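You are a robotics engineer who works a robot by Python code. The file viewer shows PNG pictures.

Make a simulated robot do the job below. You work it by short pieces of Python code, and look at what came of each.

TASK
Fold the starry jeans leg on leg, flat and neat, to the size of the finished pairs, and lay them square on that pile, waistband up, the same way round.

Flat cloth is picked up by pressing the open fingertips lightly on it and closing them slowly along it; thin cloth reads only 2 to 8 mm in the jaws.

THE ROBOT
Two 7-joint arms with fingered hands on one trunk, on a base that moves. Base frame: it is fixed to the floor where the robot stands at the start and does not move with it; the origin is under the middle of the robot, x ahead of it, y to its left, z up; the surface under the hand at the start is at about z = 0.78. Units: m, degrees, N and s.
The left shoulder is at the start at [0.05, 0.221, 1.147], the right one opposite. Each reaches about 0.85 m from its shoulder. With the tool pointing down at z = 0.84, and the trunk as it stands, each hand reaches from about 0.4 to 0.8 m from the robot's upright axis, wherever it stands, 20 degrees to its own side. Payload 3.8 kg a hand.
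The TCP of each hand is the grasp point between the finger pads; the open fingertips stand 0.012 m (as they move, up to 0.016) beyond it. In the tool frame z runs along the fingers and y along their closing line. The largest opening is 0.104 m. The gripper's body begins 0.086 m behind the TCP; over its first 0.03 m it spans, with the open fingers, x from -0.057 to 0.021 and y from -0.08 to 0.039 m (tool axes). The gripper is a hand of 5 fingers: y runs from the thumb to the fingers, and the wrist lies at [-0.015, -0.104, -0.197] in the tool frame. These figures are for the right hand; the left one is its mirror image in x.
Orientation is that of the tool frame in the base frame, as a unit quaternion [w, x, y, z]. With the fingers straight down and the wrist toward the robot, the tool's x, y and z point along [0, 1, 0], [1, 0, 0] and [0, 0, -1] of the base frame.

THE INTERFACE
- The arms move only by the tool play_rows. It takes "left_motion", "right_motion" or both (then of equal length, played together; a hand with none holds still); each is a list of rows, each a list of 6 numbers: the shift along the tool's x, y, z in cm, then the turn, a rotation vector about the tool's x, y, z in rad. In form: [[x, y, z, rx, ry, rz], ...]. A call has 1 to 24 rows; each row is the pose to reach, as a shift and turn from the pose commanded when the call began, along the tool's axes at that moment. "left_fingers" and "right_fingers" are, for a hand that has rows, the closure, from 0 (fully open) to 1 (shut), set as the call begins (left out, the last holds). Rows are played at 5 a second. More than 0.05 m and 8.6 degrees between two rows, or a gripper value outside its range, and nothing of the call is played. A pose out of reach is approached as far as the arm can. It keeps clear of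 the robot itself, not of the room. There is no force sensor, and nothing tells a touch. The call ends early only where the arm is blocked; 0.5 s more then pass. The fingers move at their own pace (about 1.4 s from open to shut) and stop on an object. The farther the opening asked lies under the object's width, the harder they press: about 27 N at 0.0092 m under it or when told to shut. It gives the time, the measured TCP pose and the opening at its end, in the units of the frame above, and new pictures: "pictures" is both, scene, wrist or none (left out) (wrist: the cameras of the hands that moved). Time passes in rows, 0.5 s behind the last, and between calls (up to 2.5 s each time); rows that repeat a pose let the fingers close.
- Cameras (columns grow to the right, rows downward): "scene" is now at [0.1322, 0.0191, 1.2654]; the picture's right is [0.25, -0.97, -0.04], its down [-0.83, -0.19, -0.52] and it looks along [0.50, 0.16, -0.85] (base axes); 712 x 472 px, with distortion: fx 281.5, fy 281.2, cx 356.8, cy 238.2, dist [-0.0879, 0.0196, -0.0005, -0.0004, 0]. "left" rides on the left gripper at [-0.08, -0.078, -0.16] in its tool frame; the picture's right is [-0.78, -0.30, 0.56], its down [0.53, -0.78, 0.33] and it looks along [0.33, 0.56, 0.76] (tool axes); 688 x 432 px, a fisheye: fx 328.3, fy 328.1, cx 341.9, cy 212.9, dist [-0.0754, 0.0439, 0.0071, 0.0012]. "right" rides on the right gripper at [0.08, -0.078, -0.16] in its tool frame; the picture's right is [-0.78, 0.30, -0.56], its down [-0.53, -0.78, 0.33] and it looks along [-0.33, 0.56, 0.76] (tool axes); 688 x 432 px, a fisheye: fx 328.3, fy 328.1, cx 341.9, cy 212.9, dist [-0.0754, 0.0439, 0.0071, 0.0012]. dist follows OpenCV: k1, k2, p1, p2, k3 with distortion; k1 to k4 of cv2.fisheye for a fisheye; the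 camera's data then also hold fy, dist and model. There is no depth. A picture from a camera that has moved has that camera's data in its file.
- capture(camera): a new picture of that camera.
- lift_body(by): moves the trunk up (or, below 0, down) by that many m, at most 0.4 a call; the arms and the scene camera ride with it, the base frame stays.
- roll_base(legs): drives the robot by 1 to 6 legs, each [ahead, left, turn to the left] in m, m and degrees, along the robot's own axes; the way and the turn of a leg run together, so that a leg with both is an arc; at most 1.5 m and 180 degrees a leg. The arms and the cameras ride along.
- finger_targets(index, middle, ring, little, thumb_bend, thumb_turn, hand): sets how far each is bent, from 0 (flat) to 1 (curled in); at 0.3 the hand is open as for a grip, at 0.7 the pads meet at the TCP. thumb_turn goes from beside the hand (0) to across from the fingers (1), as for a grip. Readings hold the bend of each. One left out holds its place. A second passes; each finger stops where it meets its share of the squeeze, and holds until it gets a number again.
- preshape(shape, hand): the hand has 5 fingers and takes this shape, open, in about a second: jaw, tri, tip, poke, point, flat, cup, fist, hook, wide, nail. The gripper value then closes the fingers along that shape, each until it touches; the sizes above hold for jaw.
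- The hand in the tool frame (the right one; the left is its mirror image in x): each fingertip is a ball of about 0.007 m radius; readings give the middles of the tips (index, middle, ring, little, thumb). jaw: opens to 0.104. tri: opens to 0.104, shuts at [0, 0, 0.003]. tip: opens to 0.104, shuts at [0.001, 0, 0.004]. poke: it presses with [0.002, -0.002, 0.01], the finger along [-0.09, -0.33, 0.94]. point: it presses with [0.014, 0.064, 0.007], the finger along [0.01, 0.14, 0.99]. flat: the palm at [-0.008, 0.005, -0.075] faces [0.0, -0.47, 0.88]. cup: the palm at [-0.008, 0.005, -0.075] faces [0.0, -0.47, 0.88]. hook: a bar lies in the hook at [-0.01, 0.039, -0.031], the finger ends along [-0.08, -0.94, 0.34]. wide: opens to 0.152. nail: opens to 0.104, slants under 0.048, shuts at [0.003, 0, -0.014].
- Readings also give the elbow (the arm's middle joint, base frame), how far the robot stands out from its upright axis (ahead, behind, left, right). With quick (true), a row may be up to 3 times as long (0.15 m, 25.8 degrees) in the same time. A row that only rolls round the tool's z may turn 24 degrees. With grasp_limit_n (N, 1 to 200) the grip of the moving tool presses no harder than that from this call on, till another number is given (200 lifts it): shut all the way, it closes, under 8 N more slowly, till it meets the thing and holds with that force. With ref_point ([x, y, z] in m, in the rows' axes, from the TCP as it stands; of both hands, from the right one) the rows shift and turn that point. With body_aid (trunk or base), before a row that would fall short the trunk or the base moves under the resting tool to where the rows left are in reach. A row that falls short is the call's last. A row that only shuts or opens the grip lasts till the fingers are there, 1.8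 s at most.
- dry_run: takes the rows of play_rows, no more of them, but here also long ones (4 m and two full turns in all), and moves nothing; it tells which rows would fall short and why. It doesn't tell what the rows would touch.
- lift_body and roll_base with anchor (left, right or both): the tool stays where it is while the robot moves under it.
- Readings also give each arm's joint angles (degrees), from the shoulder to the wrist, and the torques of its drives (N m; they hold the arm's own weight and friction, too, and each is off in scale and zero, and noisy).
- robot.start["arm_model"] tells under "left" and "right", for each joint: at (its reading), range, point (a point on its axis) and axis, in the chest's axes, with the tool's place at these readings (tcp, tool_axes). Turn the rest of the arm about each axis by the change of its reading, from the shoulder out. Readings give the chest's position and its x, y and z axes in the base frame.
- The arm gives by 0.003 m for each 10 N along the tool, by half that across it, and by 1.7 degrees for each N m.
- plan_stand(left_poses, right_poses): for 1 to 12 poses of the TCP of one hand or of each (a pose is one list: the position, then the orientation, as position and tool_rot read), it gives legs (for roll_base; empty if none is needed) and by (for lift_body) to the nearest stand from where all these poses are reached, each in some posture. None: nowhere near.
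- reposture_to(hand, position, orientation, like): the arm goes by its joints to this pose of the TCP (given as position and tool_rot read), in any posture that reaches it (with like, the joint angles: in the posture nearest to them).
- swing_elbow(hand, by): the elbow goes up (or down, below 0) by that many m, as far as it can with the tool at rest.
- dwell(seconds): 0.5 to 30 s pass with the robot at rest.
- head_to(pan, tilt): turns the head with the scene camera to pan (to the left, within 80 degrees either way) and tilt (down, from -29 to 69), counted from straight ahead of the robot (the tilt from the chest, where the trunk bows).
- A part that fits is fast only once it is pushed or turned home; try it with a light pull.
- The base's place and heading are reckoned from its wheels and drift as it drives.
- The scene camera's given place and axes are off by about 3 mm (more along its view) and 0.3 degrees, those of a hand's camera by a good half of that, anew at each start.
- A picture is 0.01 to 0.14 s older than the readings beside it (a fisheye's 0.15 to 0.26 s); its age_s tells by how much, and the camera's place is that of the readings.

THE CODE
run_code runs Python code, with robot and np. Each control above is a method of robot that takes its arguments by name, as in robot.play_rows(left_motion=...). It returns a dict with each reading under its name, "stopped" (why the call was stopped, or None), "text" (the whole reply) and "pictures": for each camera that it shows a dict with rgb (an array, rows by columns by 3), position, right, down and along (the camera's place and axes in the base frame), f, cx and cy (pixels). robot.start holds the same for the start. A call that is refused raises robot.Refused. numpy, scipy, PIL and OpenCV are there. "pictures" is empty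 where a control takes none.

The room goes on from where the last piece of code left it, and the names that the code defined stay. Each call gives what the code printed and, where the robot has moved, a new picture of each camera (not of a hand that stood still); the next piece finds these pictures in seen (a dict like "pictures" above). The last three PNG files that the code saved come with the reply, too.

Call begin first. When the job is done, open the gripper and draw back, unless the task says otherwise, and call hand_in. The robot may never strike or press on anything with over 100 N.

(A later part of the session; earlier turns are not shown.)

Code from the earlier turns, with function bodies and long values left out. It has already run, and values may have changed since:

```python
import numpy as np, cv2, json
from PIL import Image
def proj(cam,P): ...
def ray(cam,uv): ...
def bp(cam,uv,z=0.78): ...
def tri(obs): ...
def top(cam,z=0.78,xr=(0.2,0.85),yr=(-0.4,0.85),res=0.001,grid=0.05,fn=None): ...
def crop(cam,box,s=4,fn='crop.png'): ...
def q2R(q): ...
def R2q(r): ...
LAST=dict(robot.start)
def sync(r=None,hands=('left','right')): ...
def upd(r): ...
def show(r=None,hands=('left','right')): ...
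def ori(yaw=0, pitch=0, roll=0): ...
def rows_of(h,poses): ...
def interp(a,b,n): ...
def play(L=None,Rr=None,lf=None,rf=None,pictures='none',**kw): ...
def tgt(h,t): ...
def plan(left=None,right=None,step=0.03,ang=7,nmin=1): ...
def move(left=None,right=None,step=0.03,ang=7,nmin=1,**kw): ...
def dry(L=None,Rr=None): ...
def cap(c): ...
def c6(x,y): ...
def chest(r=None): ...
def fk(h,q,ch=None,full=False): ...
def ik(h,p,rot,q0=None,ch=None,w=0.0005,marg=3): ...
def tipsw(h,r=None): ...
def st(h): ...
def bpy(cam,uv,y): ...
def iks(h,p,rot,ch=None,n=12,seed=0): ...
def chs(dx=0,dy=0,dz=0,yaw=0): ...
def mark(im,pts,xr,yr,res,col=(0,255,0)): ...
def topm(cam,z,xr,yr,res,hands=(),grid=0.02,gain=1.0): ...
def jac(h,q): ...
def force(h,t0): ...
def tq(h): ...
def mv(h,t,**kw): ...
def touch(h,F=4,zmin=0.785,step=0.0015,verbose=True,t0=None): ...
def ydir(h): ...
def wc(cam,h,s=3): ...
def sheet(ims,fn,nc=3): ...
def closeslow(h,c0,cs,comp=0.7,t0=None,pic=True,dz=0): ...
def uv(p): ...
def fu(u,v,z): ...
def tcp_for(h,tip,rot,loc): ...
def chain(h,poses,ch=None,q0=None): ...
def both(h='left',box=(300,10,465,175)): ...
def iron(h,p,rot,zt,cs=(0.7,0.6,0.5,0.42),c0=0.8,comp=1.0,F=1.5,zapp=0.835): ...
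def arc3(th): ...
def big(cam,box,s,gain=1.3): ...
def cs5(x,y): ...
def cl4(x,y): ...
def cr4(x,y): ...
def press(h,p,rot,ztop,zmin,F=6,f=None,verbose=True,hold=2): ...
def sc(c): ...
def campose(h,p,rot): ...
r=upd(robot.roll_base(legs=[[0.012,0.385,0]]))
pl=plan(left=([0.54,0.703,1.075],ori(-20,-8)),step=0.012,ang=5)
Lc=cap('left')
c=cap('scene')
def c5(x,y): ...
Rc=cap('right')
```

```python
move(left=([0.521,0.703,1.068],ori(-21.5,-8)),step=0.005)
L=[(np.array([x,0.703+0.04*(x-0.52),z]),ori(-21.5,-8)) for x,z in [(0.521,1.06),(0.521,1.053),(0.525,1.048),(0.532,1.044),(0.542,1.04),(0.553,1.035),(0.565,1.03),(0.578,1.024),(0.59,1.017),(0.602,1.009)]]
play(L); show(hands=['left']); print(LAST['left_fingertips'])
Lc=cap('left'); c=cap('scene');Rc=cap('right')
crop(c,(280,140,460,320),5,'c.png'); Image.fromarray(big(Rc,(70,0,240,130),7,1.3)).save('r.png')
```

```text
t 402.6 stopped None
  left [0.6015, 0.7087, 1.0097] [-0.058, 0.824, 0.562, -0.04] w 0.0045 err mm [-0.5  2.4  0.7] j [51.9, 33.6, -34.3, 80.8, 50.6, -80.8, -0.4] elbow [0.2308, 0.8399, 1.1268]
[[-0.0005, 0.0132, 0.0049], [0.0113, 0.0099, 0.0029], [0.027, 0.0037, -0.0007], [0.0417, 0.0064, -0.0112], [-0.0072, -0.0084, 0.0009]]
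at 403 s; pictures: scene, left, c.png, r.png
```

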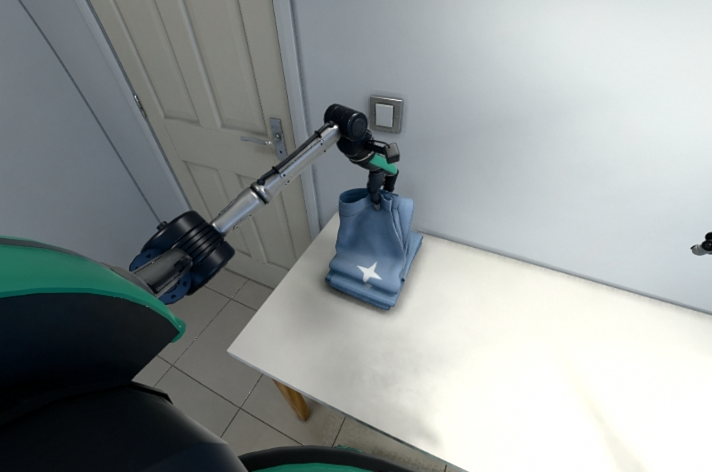

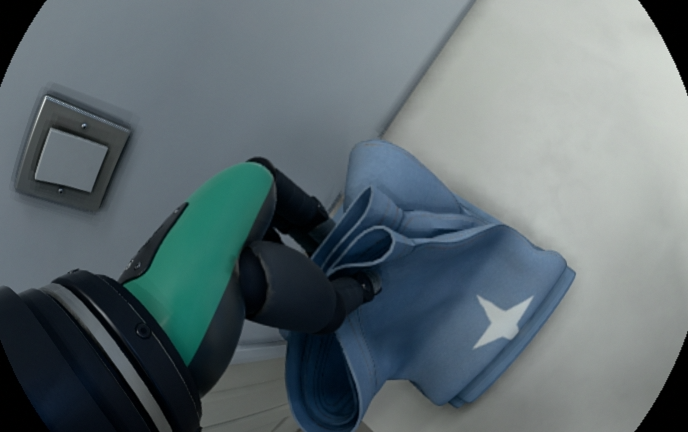

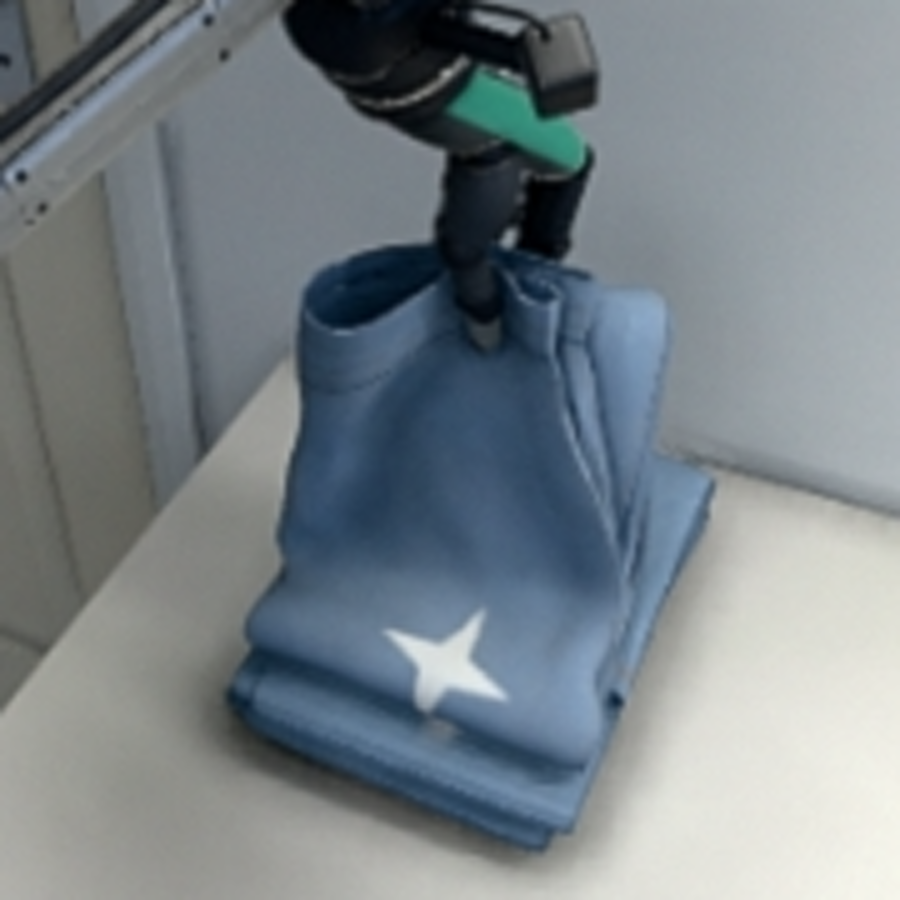

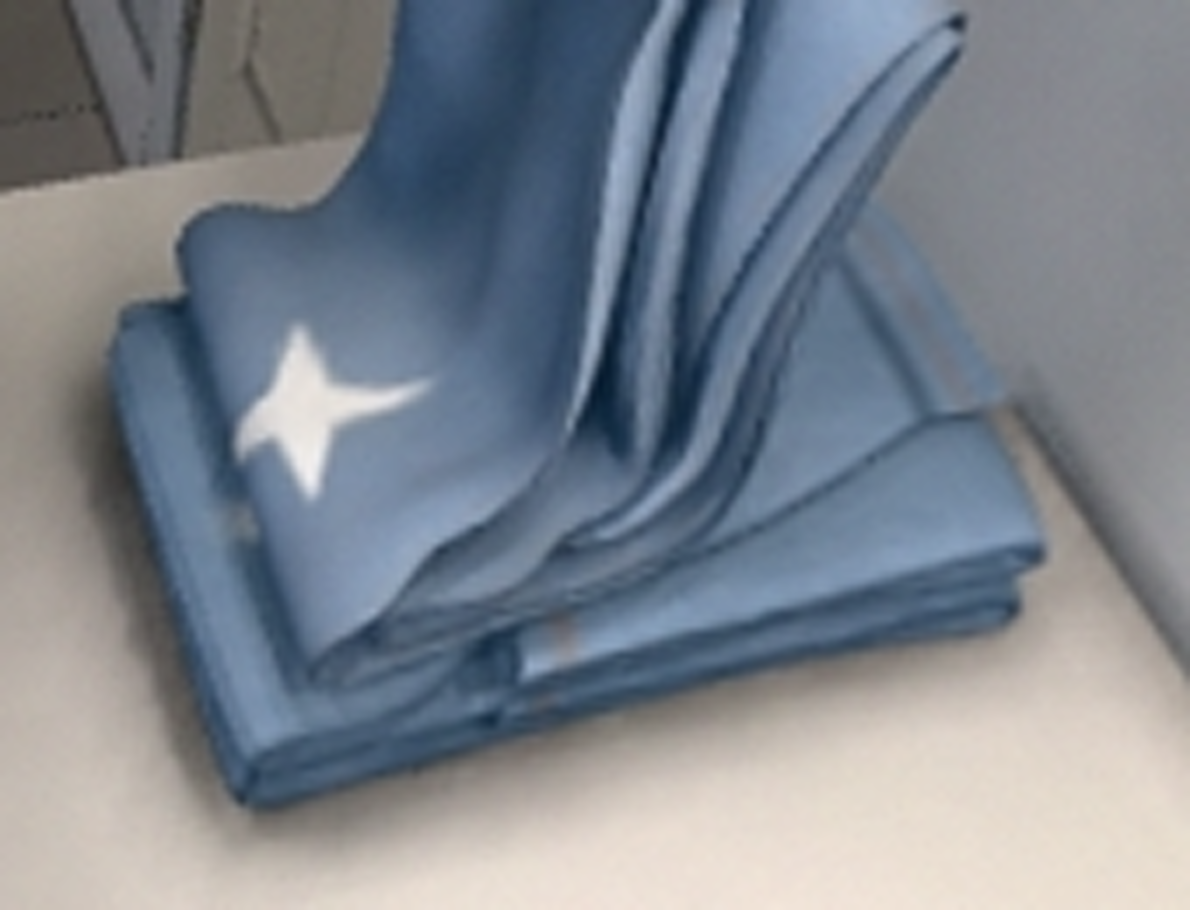

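```python
def c5(x,y): return (280+x/5-0.4,140+y/5-0.4)
def r7(x,y): return (70+x/7-0.43,y/7-0.43)
for k,o in [('fold R',[(c,c5(582,768)),(Rc,r7(308,672))]),('fold L',[(c,c5(245,635)),(Rc,r7(178,245))]),('star tip near',[(c,c5(427,712)),(Rc,r7(238,455))]),('star c',[(c,c5(447,660)),(Rc,r7(305,412)),(Lc,(503,322))]),('pileNR',[(c,c5(572,825)),(Rc,r7(250,765)),(Lc,(575,274))]),('pileFR',[(c,c5(714,480)),(Rc,r7(1045,545))])]:
    p,e=tri(o);print(k,np.round(p,3),np.round(e,4))
a=topm(Lc,0.845,(0.44,0.62),(0.56,0.84),0.0004,gain=1.5);b=topm(Lc,0.826,(0.44,0.62),(0.56,0.84),0.0004,gain=1.5);sheet([a,b],'t_h.png',2)
```

```text
fold R [0.496 0.606 0.848] [0.0021 0.0021]
fold L [0.498 0.796 0.845] [0.0017 0.0017]
star tip near [0.493 0.688 0.852] [0.0002 0.0002]
star c [0.511 0.685 0.87 ] [0.003  0.0024 0.0013]
pileNR [0.478 0.602 0.825] [0.0033 0.0029 0.0018]
pileFR [0.752 0.619 0.819] [0.0008 0.0008]
at 403 s; pictures: t_h.png
```

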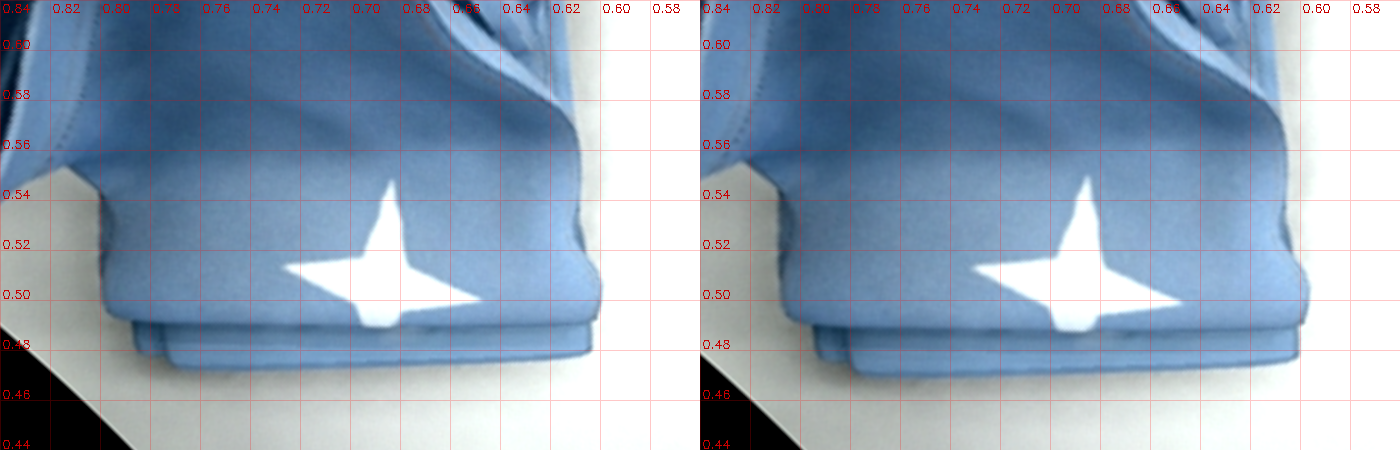

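```python
up=[(0.59,1.017),(0.575,1.028),(0.558,1.04),(0.542,1.052),(0.53,1.063),(0.52,1.07),(0.511,1.072),(0.504,1.072),(0.504,1.072),(0.504,1.072),(0.504,1.066)]
L=[(np.array([x,0.7015+0.04*(x-0.52),z]),ori(-20.5,-8)) for x,z in up]
L+=[(np.array([x-0.017,0.7015+0.04*(x-0.52),z]),ori(-20.5,-8)) for x,z in [(0.521,1.06),(0.521,1.053),(0.525,1.048),(0.532,1.044),(0.542,1.04),(0.553,1.035),(0.565,1.03),(0.578,1.024),(0.59,1.017),(0.602,1.009),(0.614,1.0),(0.626,0.99)]]
play(L); show(hands=['left']); print(LAST['left_fingertips'])
Lc=cap('left'); c=cap('scene');Rc=cap('right')
crop(c,(280,140,460,320),5,'c.png'); Image.fromarray(big(Rc,(70,0,240,130),7,1.3)).save('r.png')
a=topm(Lc,0.845,(0.44,0.62),(0.56,0.84),0.0004,gain=1.5);b=topm(Lc,0.826,(0.44,0.62),(0.56,0.84),0.0004,gain=1.5);sheet([a,b],'t_h.png',2)
```

```text
t 409.2 stopped None
  left [0.6081, 0.7056, 0.9899] [-0.059, 0.82, 0.568, -0.04] w 0.0045 err mm [-0.9 -0.1 -0.1] j [51.1, 32.0, -34.6, 78.0, 49.0, -78.5, -0.8] elbow [0.2361, 0.8372, 1.1223]
[[-0.0005, 0.0132, 0.0049], [0.0113, 0.0099, 0.0029], [0.027, 0.0037, -0.0007], [0.0417, 0.0064, -0.0112], [-0.0072, -0.0084, 0.0009]]
at 409 s; pictures: scene, left, c.png, r.png, t_h.png
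```

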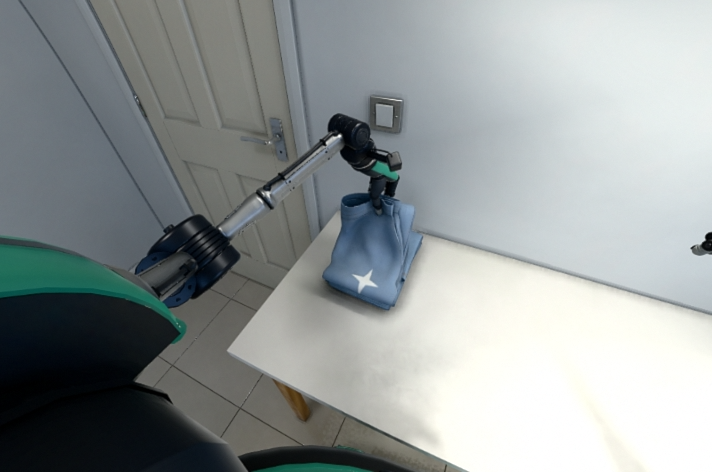

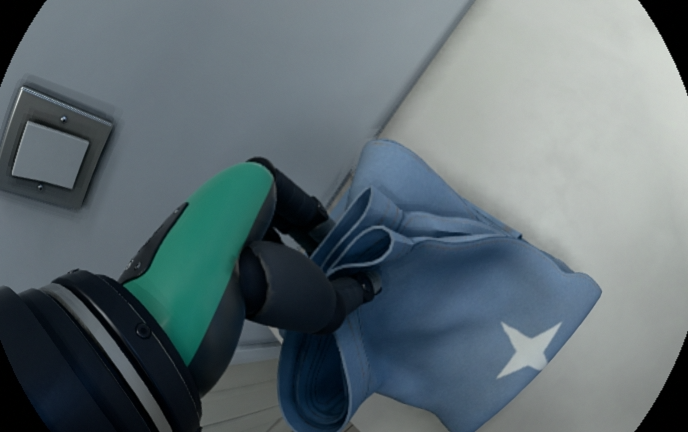

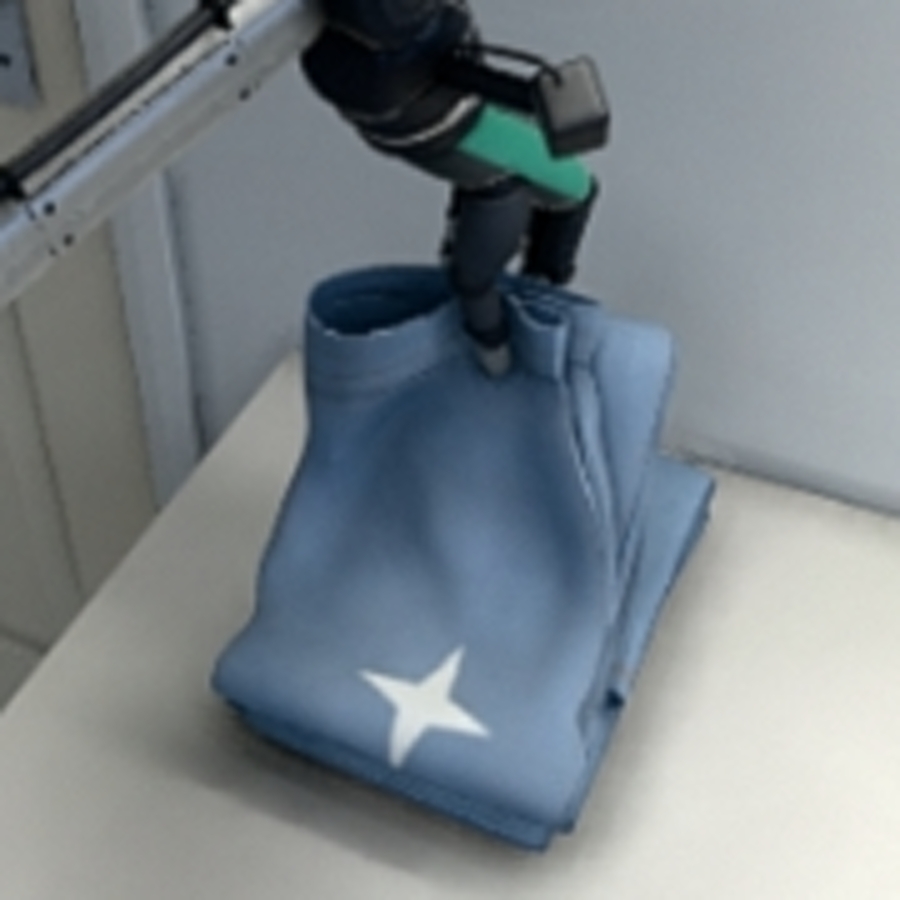

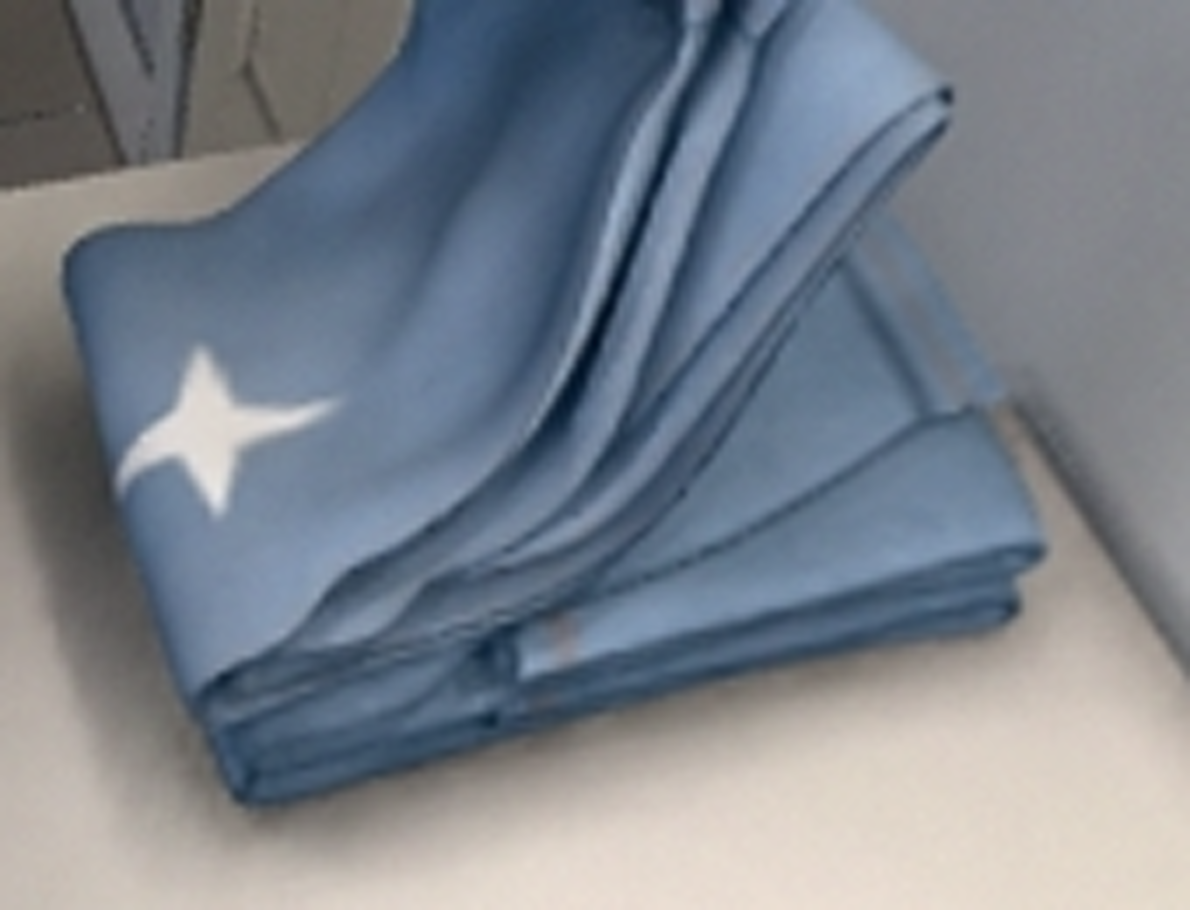

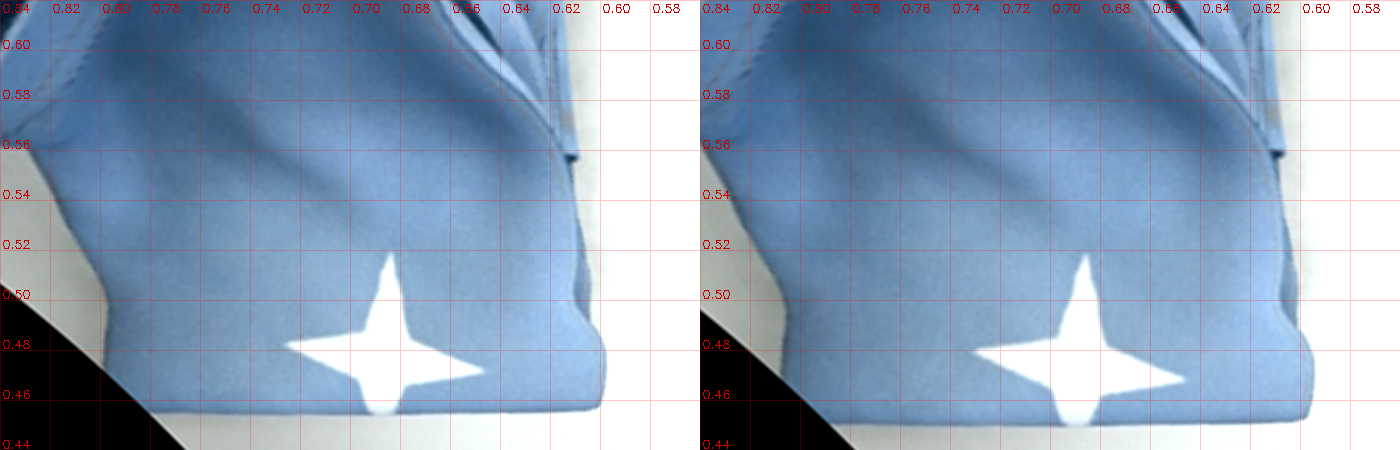

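```python
def foldx(cam):
    # near edge of the blue region along a few lines, at z=0.845
    out=[]
    for y in (0.63,0.66,0.74,0.77):
        xs=np.arange(0.42,0.52,0.0005); P=np.stack([xs,np.full_like(xs,y),np.full_like(xs,0.845)],-1)
        u=proj(cam,P).astype(np.float32); px=cv2.remap(cam['rgb'],u[None,:,0],u[None,:,1],cv2.INTER_LINEAR)[0].astype(float)
        b=(px[:,2]-px[:,0])/(px.sum(1)+1)>0.07
        out.append(round(float(xs[np.argmax(b)]),4))
    return out
print(foldx(Lc))
ims=[]
for x in (0.622,0.634):
    move(left=[x,0.7015+0.04*(x-0.503),0.992],step=0.004)
    Lc=cap('left'); Rc=cap('right'); print(x,foldx(Lc),LAST['left_fingertips'][4])
    ims.append(big(Rc,(70,0,240,130),4,1.3))
sheet(ims,'r.png',2)
a=topm(Lc,0.845,(0.44,0.62),(0.56,0.84),0.0004,gain=1.5);Image.fromarray(a).save('t_h.png')
```

```text
[0.4555, 0.455, 0.4545, 0.455]
0.622 [0.4585, 0.4575, 0.457, 0.457] [-0.0072, -0.0084, 0.0009]
0.634 [0.4625, 0.4615, 0.462, 0.4655] [-0.0072, -0.0084, 0.0009]
at 412 s; pictures: scene, left, r.png, t_h.png
```

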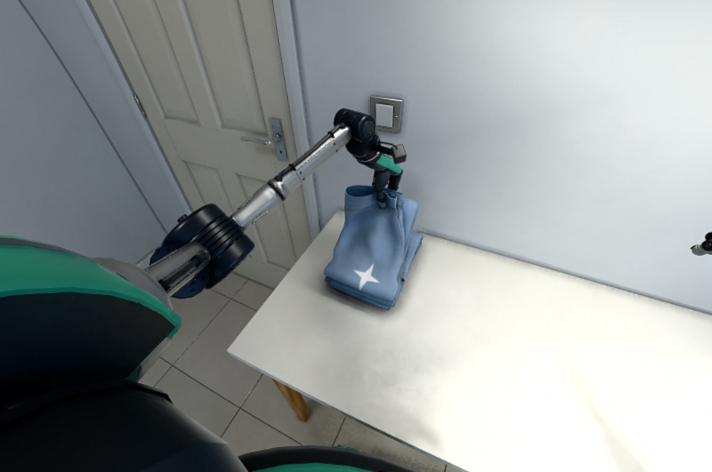

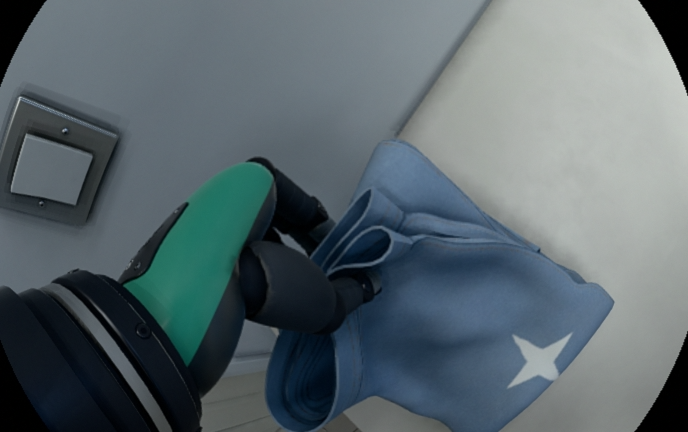

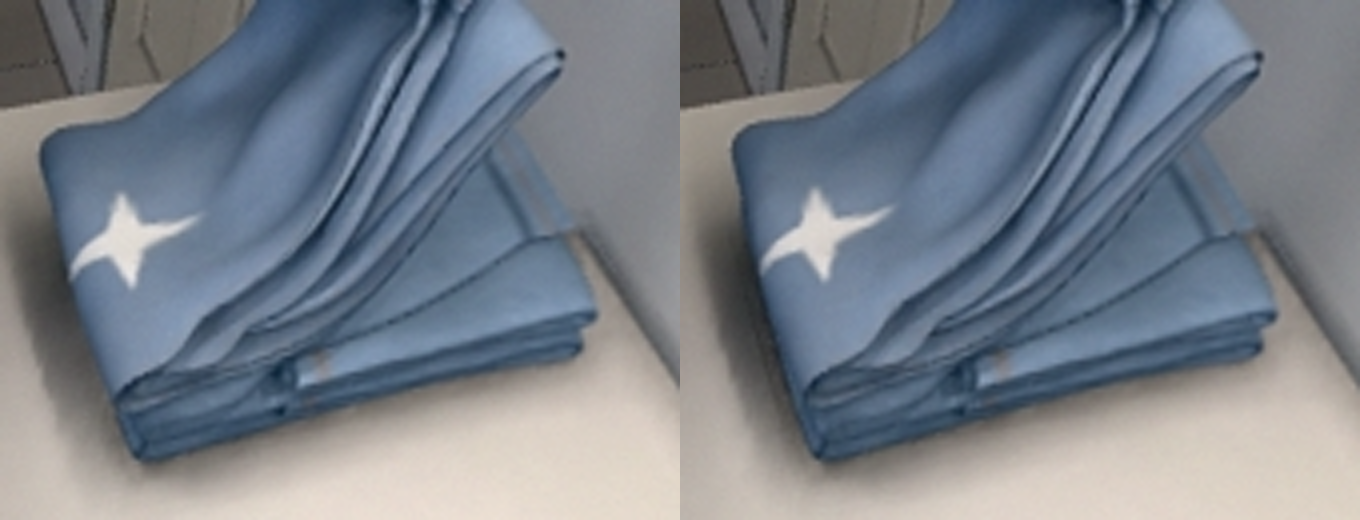

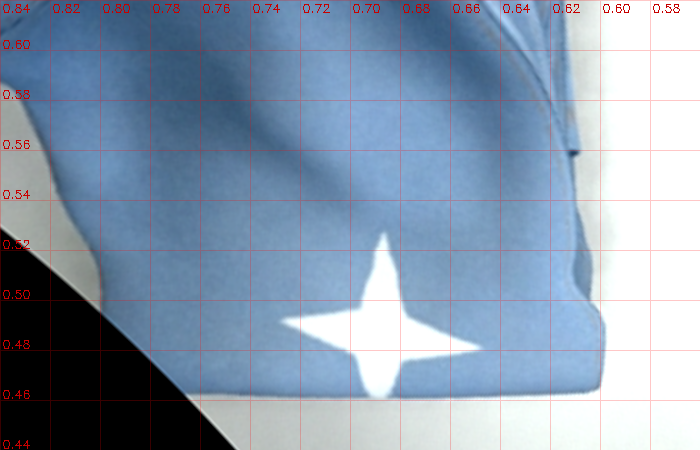

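```python
move(left=[0.644,0.703,0.991],step=0.004)
Lc=cap('left'); print(foldx(Lc))
r=upd(robot.lift_body(by=-0.13,anchor='left')); sync(r,['right']); show(); print(r['chest position'],r['robot x, y, heading'])
print(chain('left',[([0.68,0.705,0.94],ori(-20,-8)),([0.71,0.706,0.86],ori(-20,-10)),([0.73,0.706,0.90],ori(-20,-5))]))
Rc=cap('right'); Image.fromarray(big(Rc,(50,0,280,130),5,1.3)).save('r.png')
```

```text
[0.469, 0.469, 0.473, 0.4825]
t 416.6 stopped None
  left [0.6445, 0.7033, 0.9922] [-0.057, 0.82, 0.568, -0.04] w 0.0045 err mm [0.5 0.3 1.2] j [72.4, 30.0, -32.1, 78.1, 51.7, -94.0, 1.2] elbow [0.3009, 0.8309, 1.0403]
  right [0.4718, 0.1769, 1.0313] [0.024, 0.496, 0.868, 0.036] w 0.0928 err mm [0. 0. 0.] j [46.8, 105.0, -27.3, 126.6, 105.3, -50.0, 0.9] elbow [0.0775, -0.0432, 1.1986]
[0.0364, 0.4636, 1.1397] [0.0189, 0.4644, 2.2]
   [72, 26, -35, 67, 49, -85, -3] e=0.000 a=0.0 elbow [0.31, 0.81, 1.03]
   [73, 19, -37, 48, 47, -74, -11] e=0.000 a=0.0 elbow [0.33, 0.78, 1.03]
   [76, 19, -36, 48, 48, -73, -12] e=0.000 a=0.0 elbow [0.33, 0.78, 1.05]
at 417 s; pictures: scene, right, left, r.png
```

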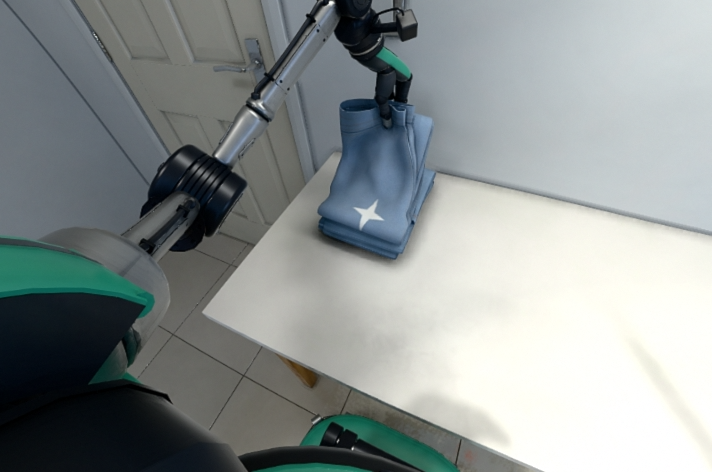

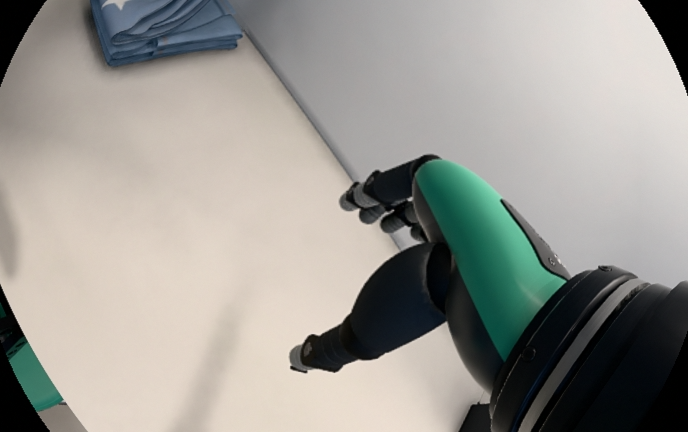

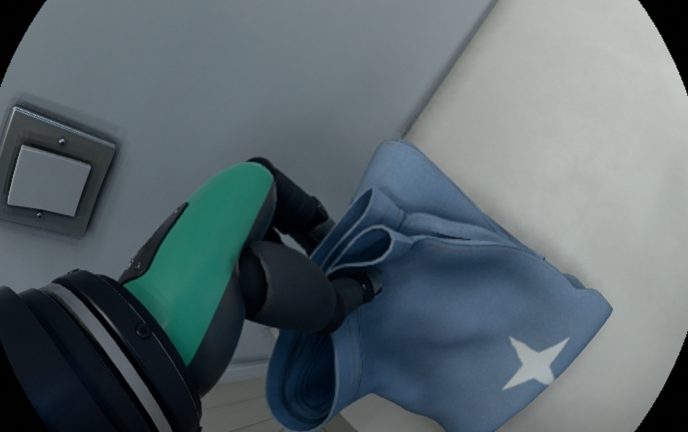

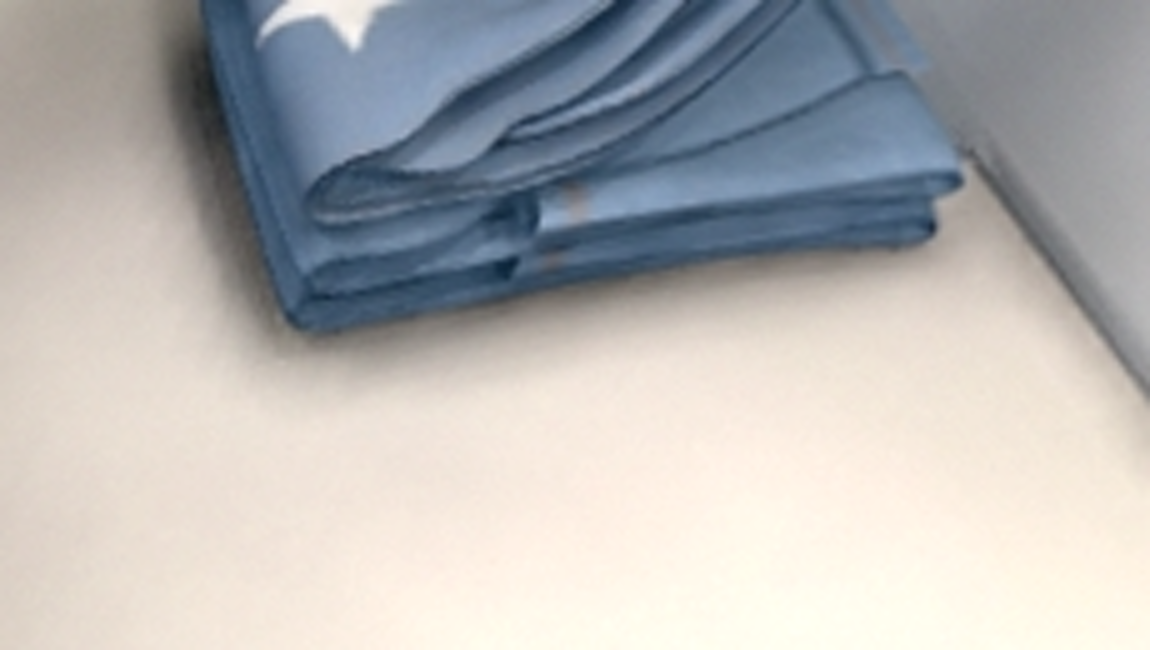

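```python
pl=plan(right=([0.56,0.42,0.95],ori(75,15))); t=dry(*pl); print(t)
if 'every row' in t: play(*pl)
L=[]
for th in np.arange(39,7,-3):
    t_=np.radians(th); rad=0.22+0.005*(41.7-th)/33
    x=0.48+rad*np.cos(t_); L.append((np.array([x,0.703+0.03*(x-0.644),0.845+rad*np.sin(t_)]),ori(-20.5,-8)))
print(L[-1][0]); t=dry(L); print(t)
if 'every row' in t:
    play(L); show(); print(LAST['left_fingertips'])
    c=cap('scene');Rc=cap('right')
    crop(c,(300,90,480,270),5,'c.png'); Image.fromarray(big(Rc,(130,0,400,220),4,1.3)).save('r.png')
```

```text
every row is in reach
right fingertips at the last pose, as now bent (base frame): [[0.568, 0.473, 0.959], [0.585, 0.469, 0.959], [0.601, 0.464, 0.963], [0.613, 0.453, 0.977], [0.547, 0.371, 0.932]]
[0.70218498 0.70474555 0.88019064]
every row is in reach
left fingertips at the last pose, as now bent (base frame): [[0.713, 0.7, 0.874], [0.714, 0.712, 0.877], [0.715, 0.729, 0.881], [0.724, 0.742, 0.892], [0.692, 0.702, 0.88]]
t 422.2 stopped None
  left [0.7011, 0.7053, 0.8812] [-0.057, 0.82, 0.568, -0.04] w 0.0045 err mm [-1.1  0.6  1. ] j [70.7, 22.3, -35.4, 56.6, 47.3, -77.0, -8.6] elbow [0.3168, 0.7882, 1.0225]
  right [0.5602, 0.4222, 0.9488] [0.018, 0.129, 0.983, 0.128] w 0.0928 err mm [ 0.2  2.2 -1.2] j [59.2, 39.1, -40.4, 98.2, 88.5, -68.5, -32.7] elbow [0.292, 0.083, 0.9944]
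[[-0.0008, 0.0139, 0.0053], [0.0113, 0.0099, 0.0029], [0.027, 0.0037, -0.0007], [0.0417, 0.0064, -0.0112], [-0.0072, -0.0084, 0.0009]]
at 422 s; pictures: scene, right, left, c.png, r.png
```

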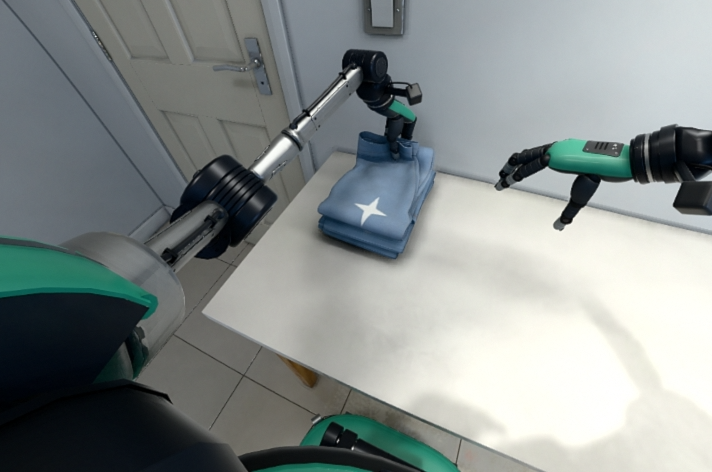

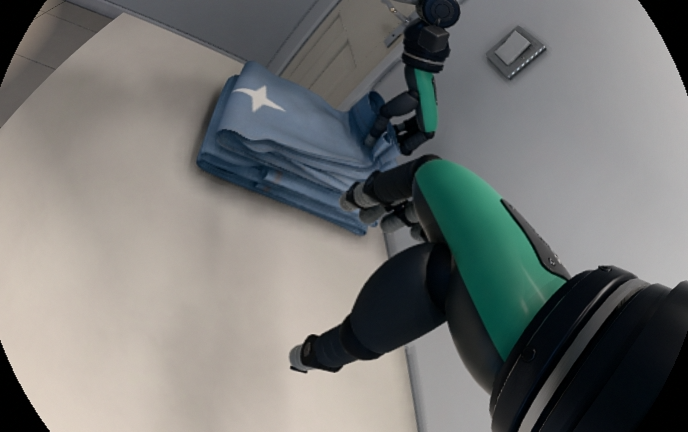

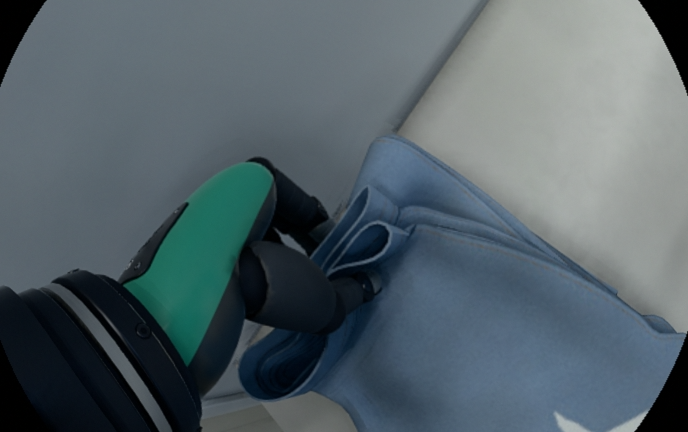

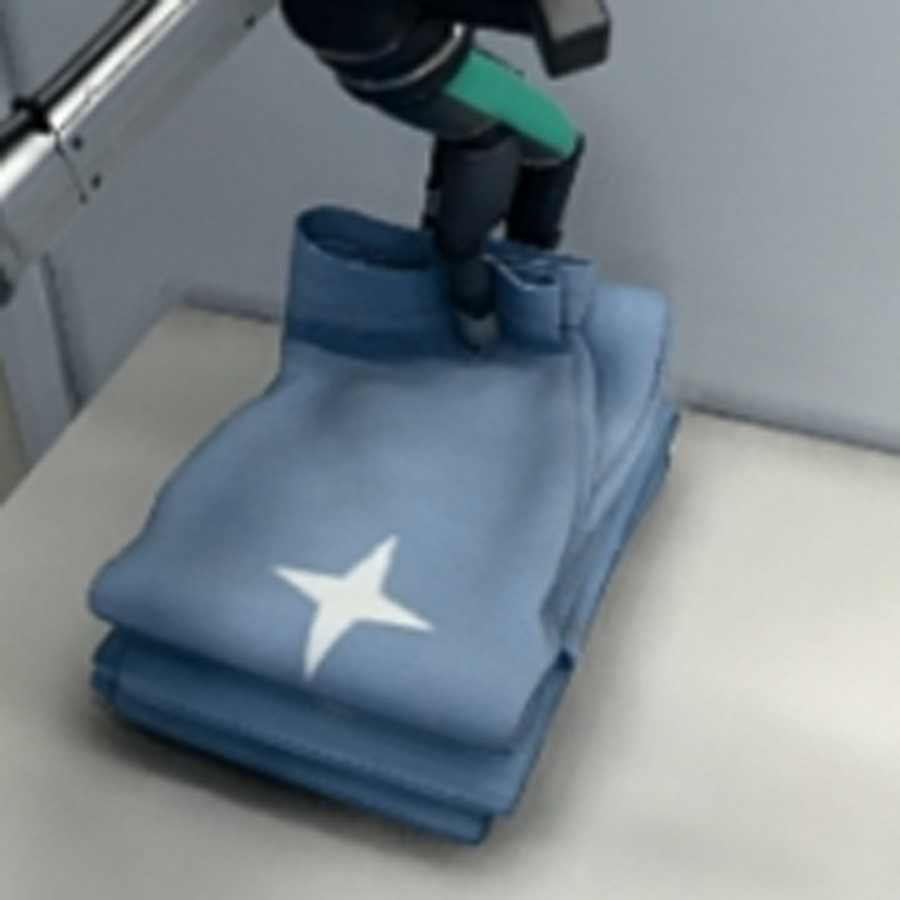

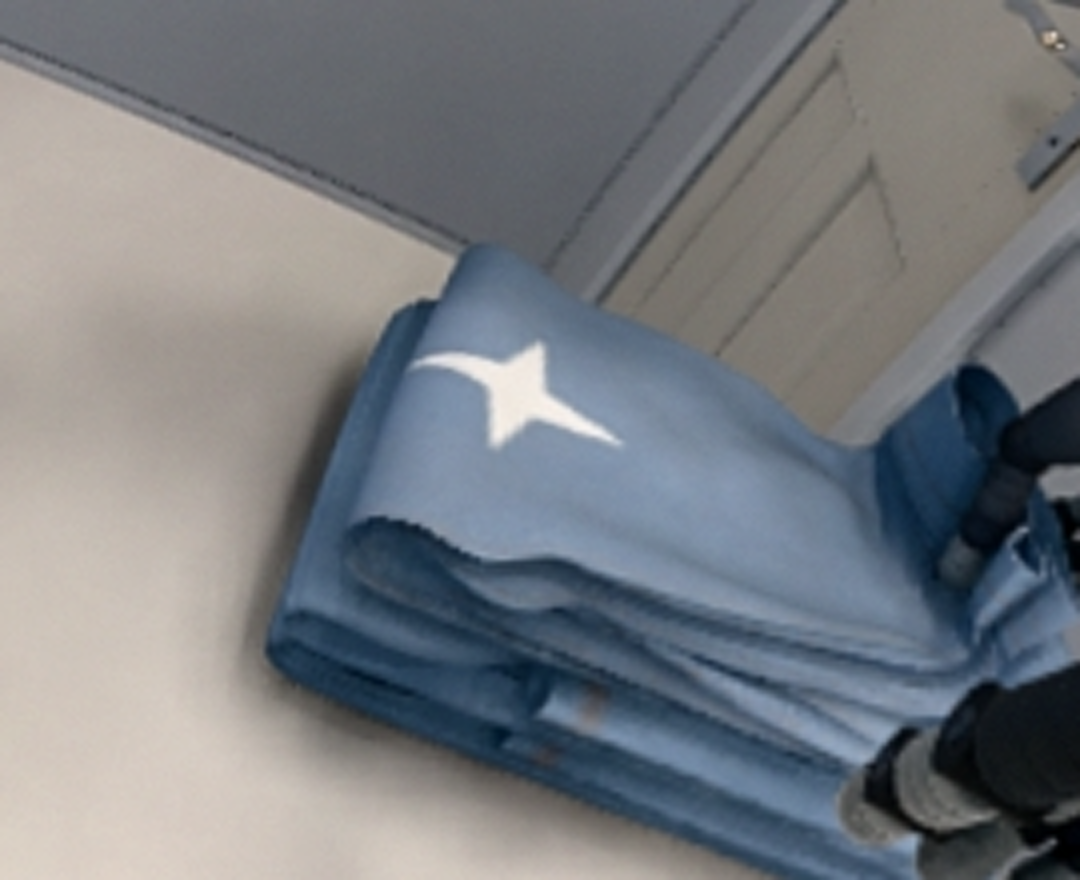

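```python
t0=tq('left')
move(left=[0.706,0.705,0.865],step=0.005); print(np.round(force('left',t0),1))
def views():
    c=cap('scene');Rc=cap('right')
    return [cv2.resize(c['rgb'][90:270,300:480],(540,540),interpolation=cv2.INTER_CUBIC),cv2.resize(np.clip(Rc['rgb'][20:280,190:450]*1.3,0,255).astype(np.uint8),(540,540),interpolation=cv2.INTER_CUBIC)]
ims=views()
move(left=([0.712,0.705,0.869],ori(-14,-4)),lf=0.7,nmin=4); print(np.round(force('left',t0),1),np.round(tipsw('left'),3).tolist()); ims+=views()
move(left=([0.72,0.705,0.895],ori(-6,2)),lf=0.55,nmin=6); print(np.round(force('left',t0),1),np.round(tipsw('left'),3).tolist()); ims+=views()
sheet(ims,'close.png',2)
```

```text
[ 1.7 -0.1  3.4]
[-3.1  0.5  0.1] [[0.73, 0.696, 0.864], [0.735, 0.712, 0.864], [0.738, 0.728, 0.867], [0.744, 0.743, 0.879], [0.697, 0.71, 0.869]]
[-4.   0.  -0.4] [[0.752, 0.696, 0.893], [0.752, 0.713, 0.894], [0.755, 0.73, 0.896], [0.758, 0.744, 0.909], [0.689, 0.709, 0.892]]
at 427 s; pictures: scene, left, close.png
```

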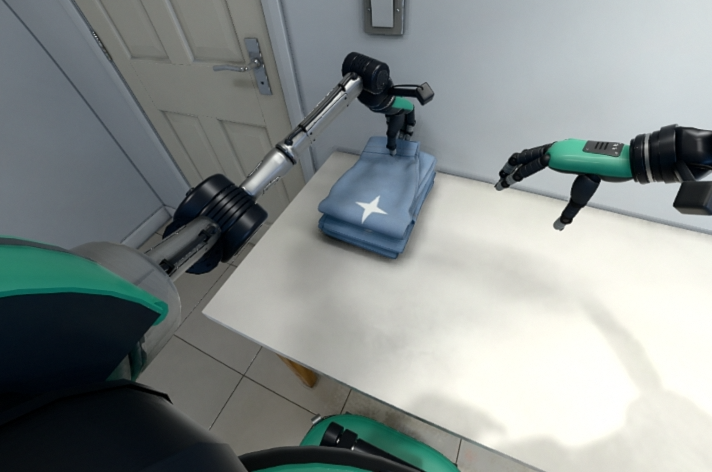

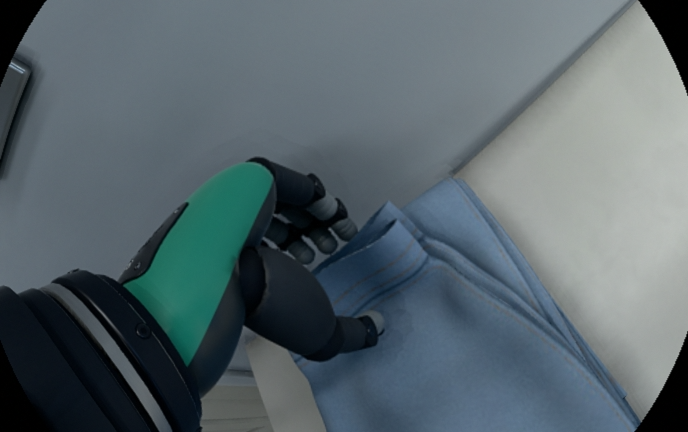

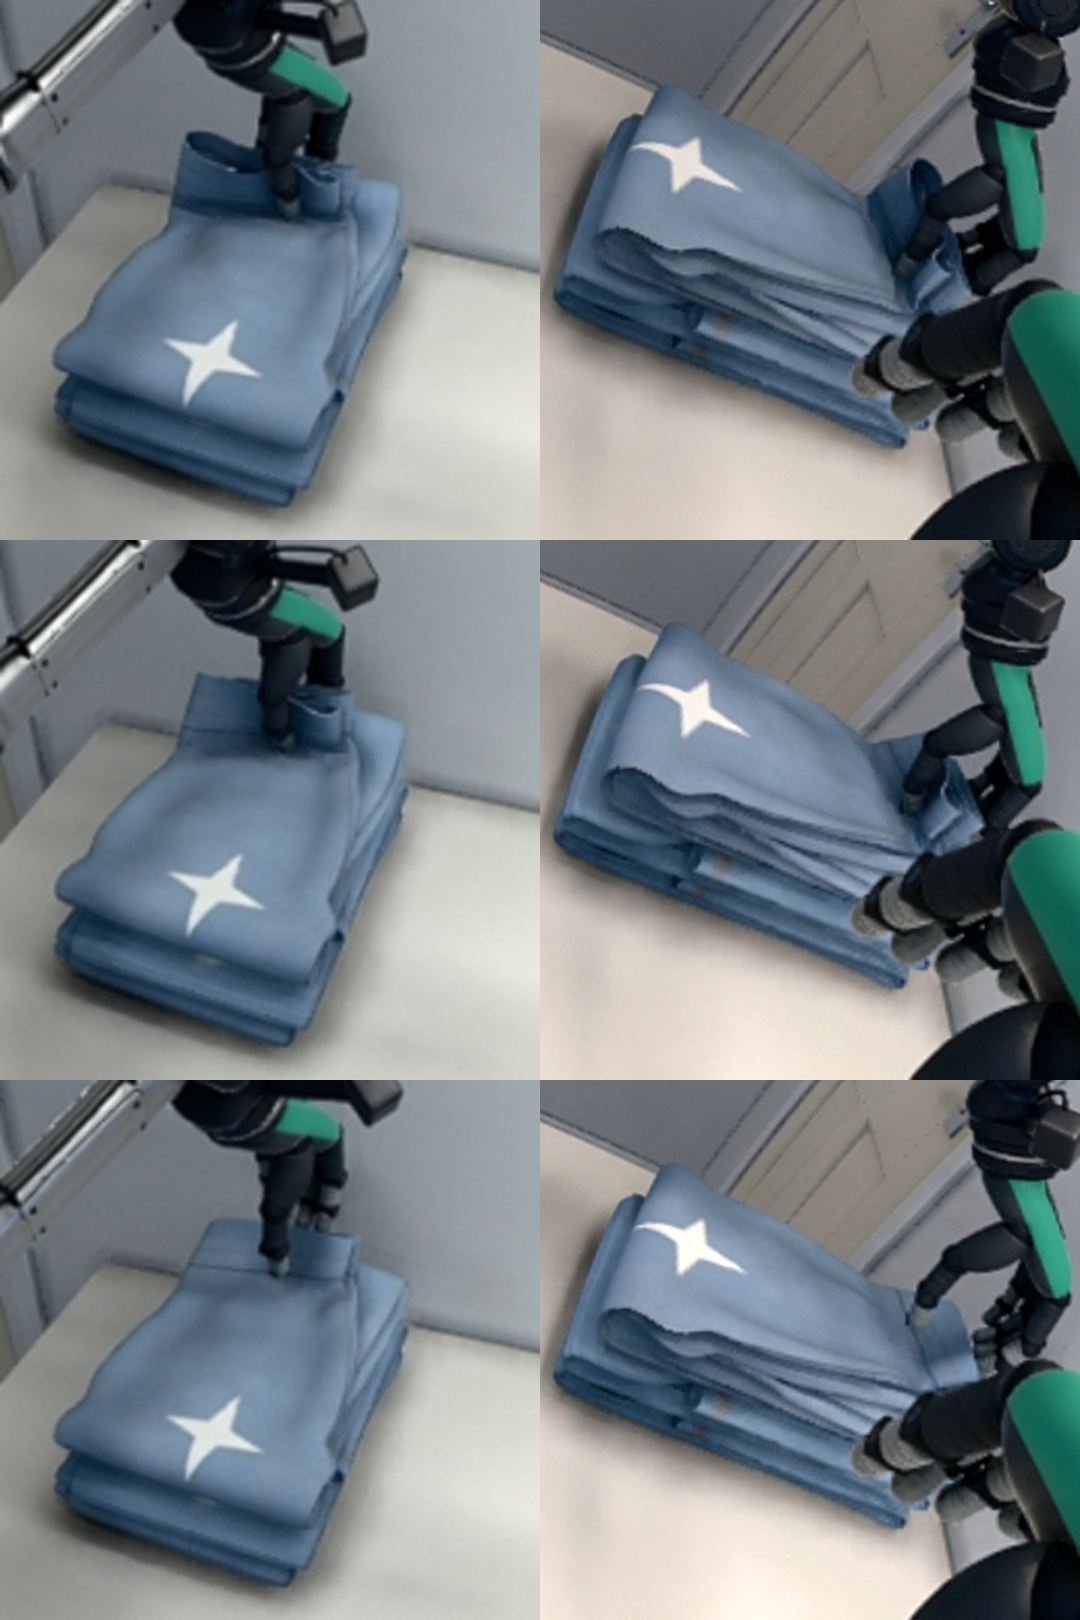

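```python
move(left=([0.71,0.705,0.95],ori(0,3)),step=0.01)
move(left=([0.60,0.76,1.02],ori(45,0)),right=([0.58,0.42,0.90],ori(65,25)),lf=0.0); show()
upd(robot.dwell(seconds=1))
Lc=cap('left');Rc=cap('right');c=cap('scene')
a=topm(Lc,0.865,(0.42,0.82),(0.52,0.88),0.0005,gain=1.5);b=topm(Lc,0.825,(0.42,0.82),(0.52,0.88),0.0005,gain=1.5);sheet([a,b],'t_h.png',2)
crop(c,(300,100,480,280),5,'c.png'); Image.fromarray(big(Rc,(130,0,400,250),4,1.3)).save('r.png')
```

```text
t 430.7 stopped None
  left [0.6009, 0.7618, 1.0197] [0.002, 0.383, 0.924, 0.0] w 0.1031 err mm [ 0.9  1.8 -0.3] j [69.0, 34.2, -34.2, 96.5, 22.8, -115.2, 61.5] elbow [0.2877, 0.8476, 1.0305]
  right [0.5813, 0.4193, 0.8991] [0.048, 0.212, 0.953, 0.21] w 0.0928 err mm [ 1.3 -0.7 -0.9] j [46.1, 40.9, -37.0, 99.9, 84.7, -50.7, -34.0] elbow [0.2528, 0.0733, 0.9614]
at 432 s; pictures: scene, right, left, t_h.png, c.png, r.png
```

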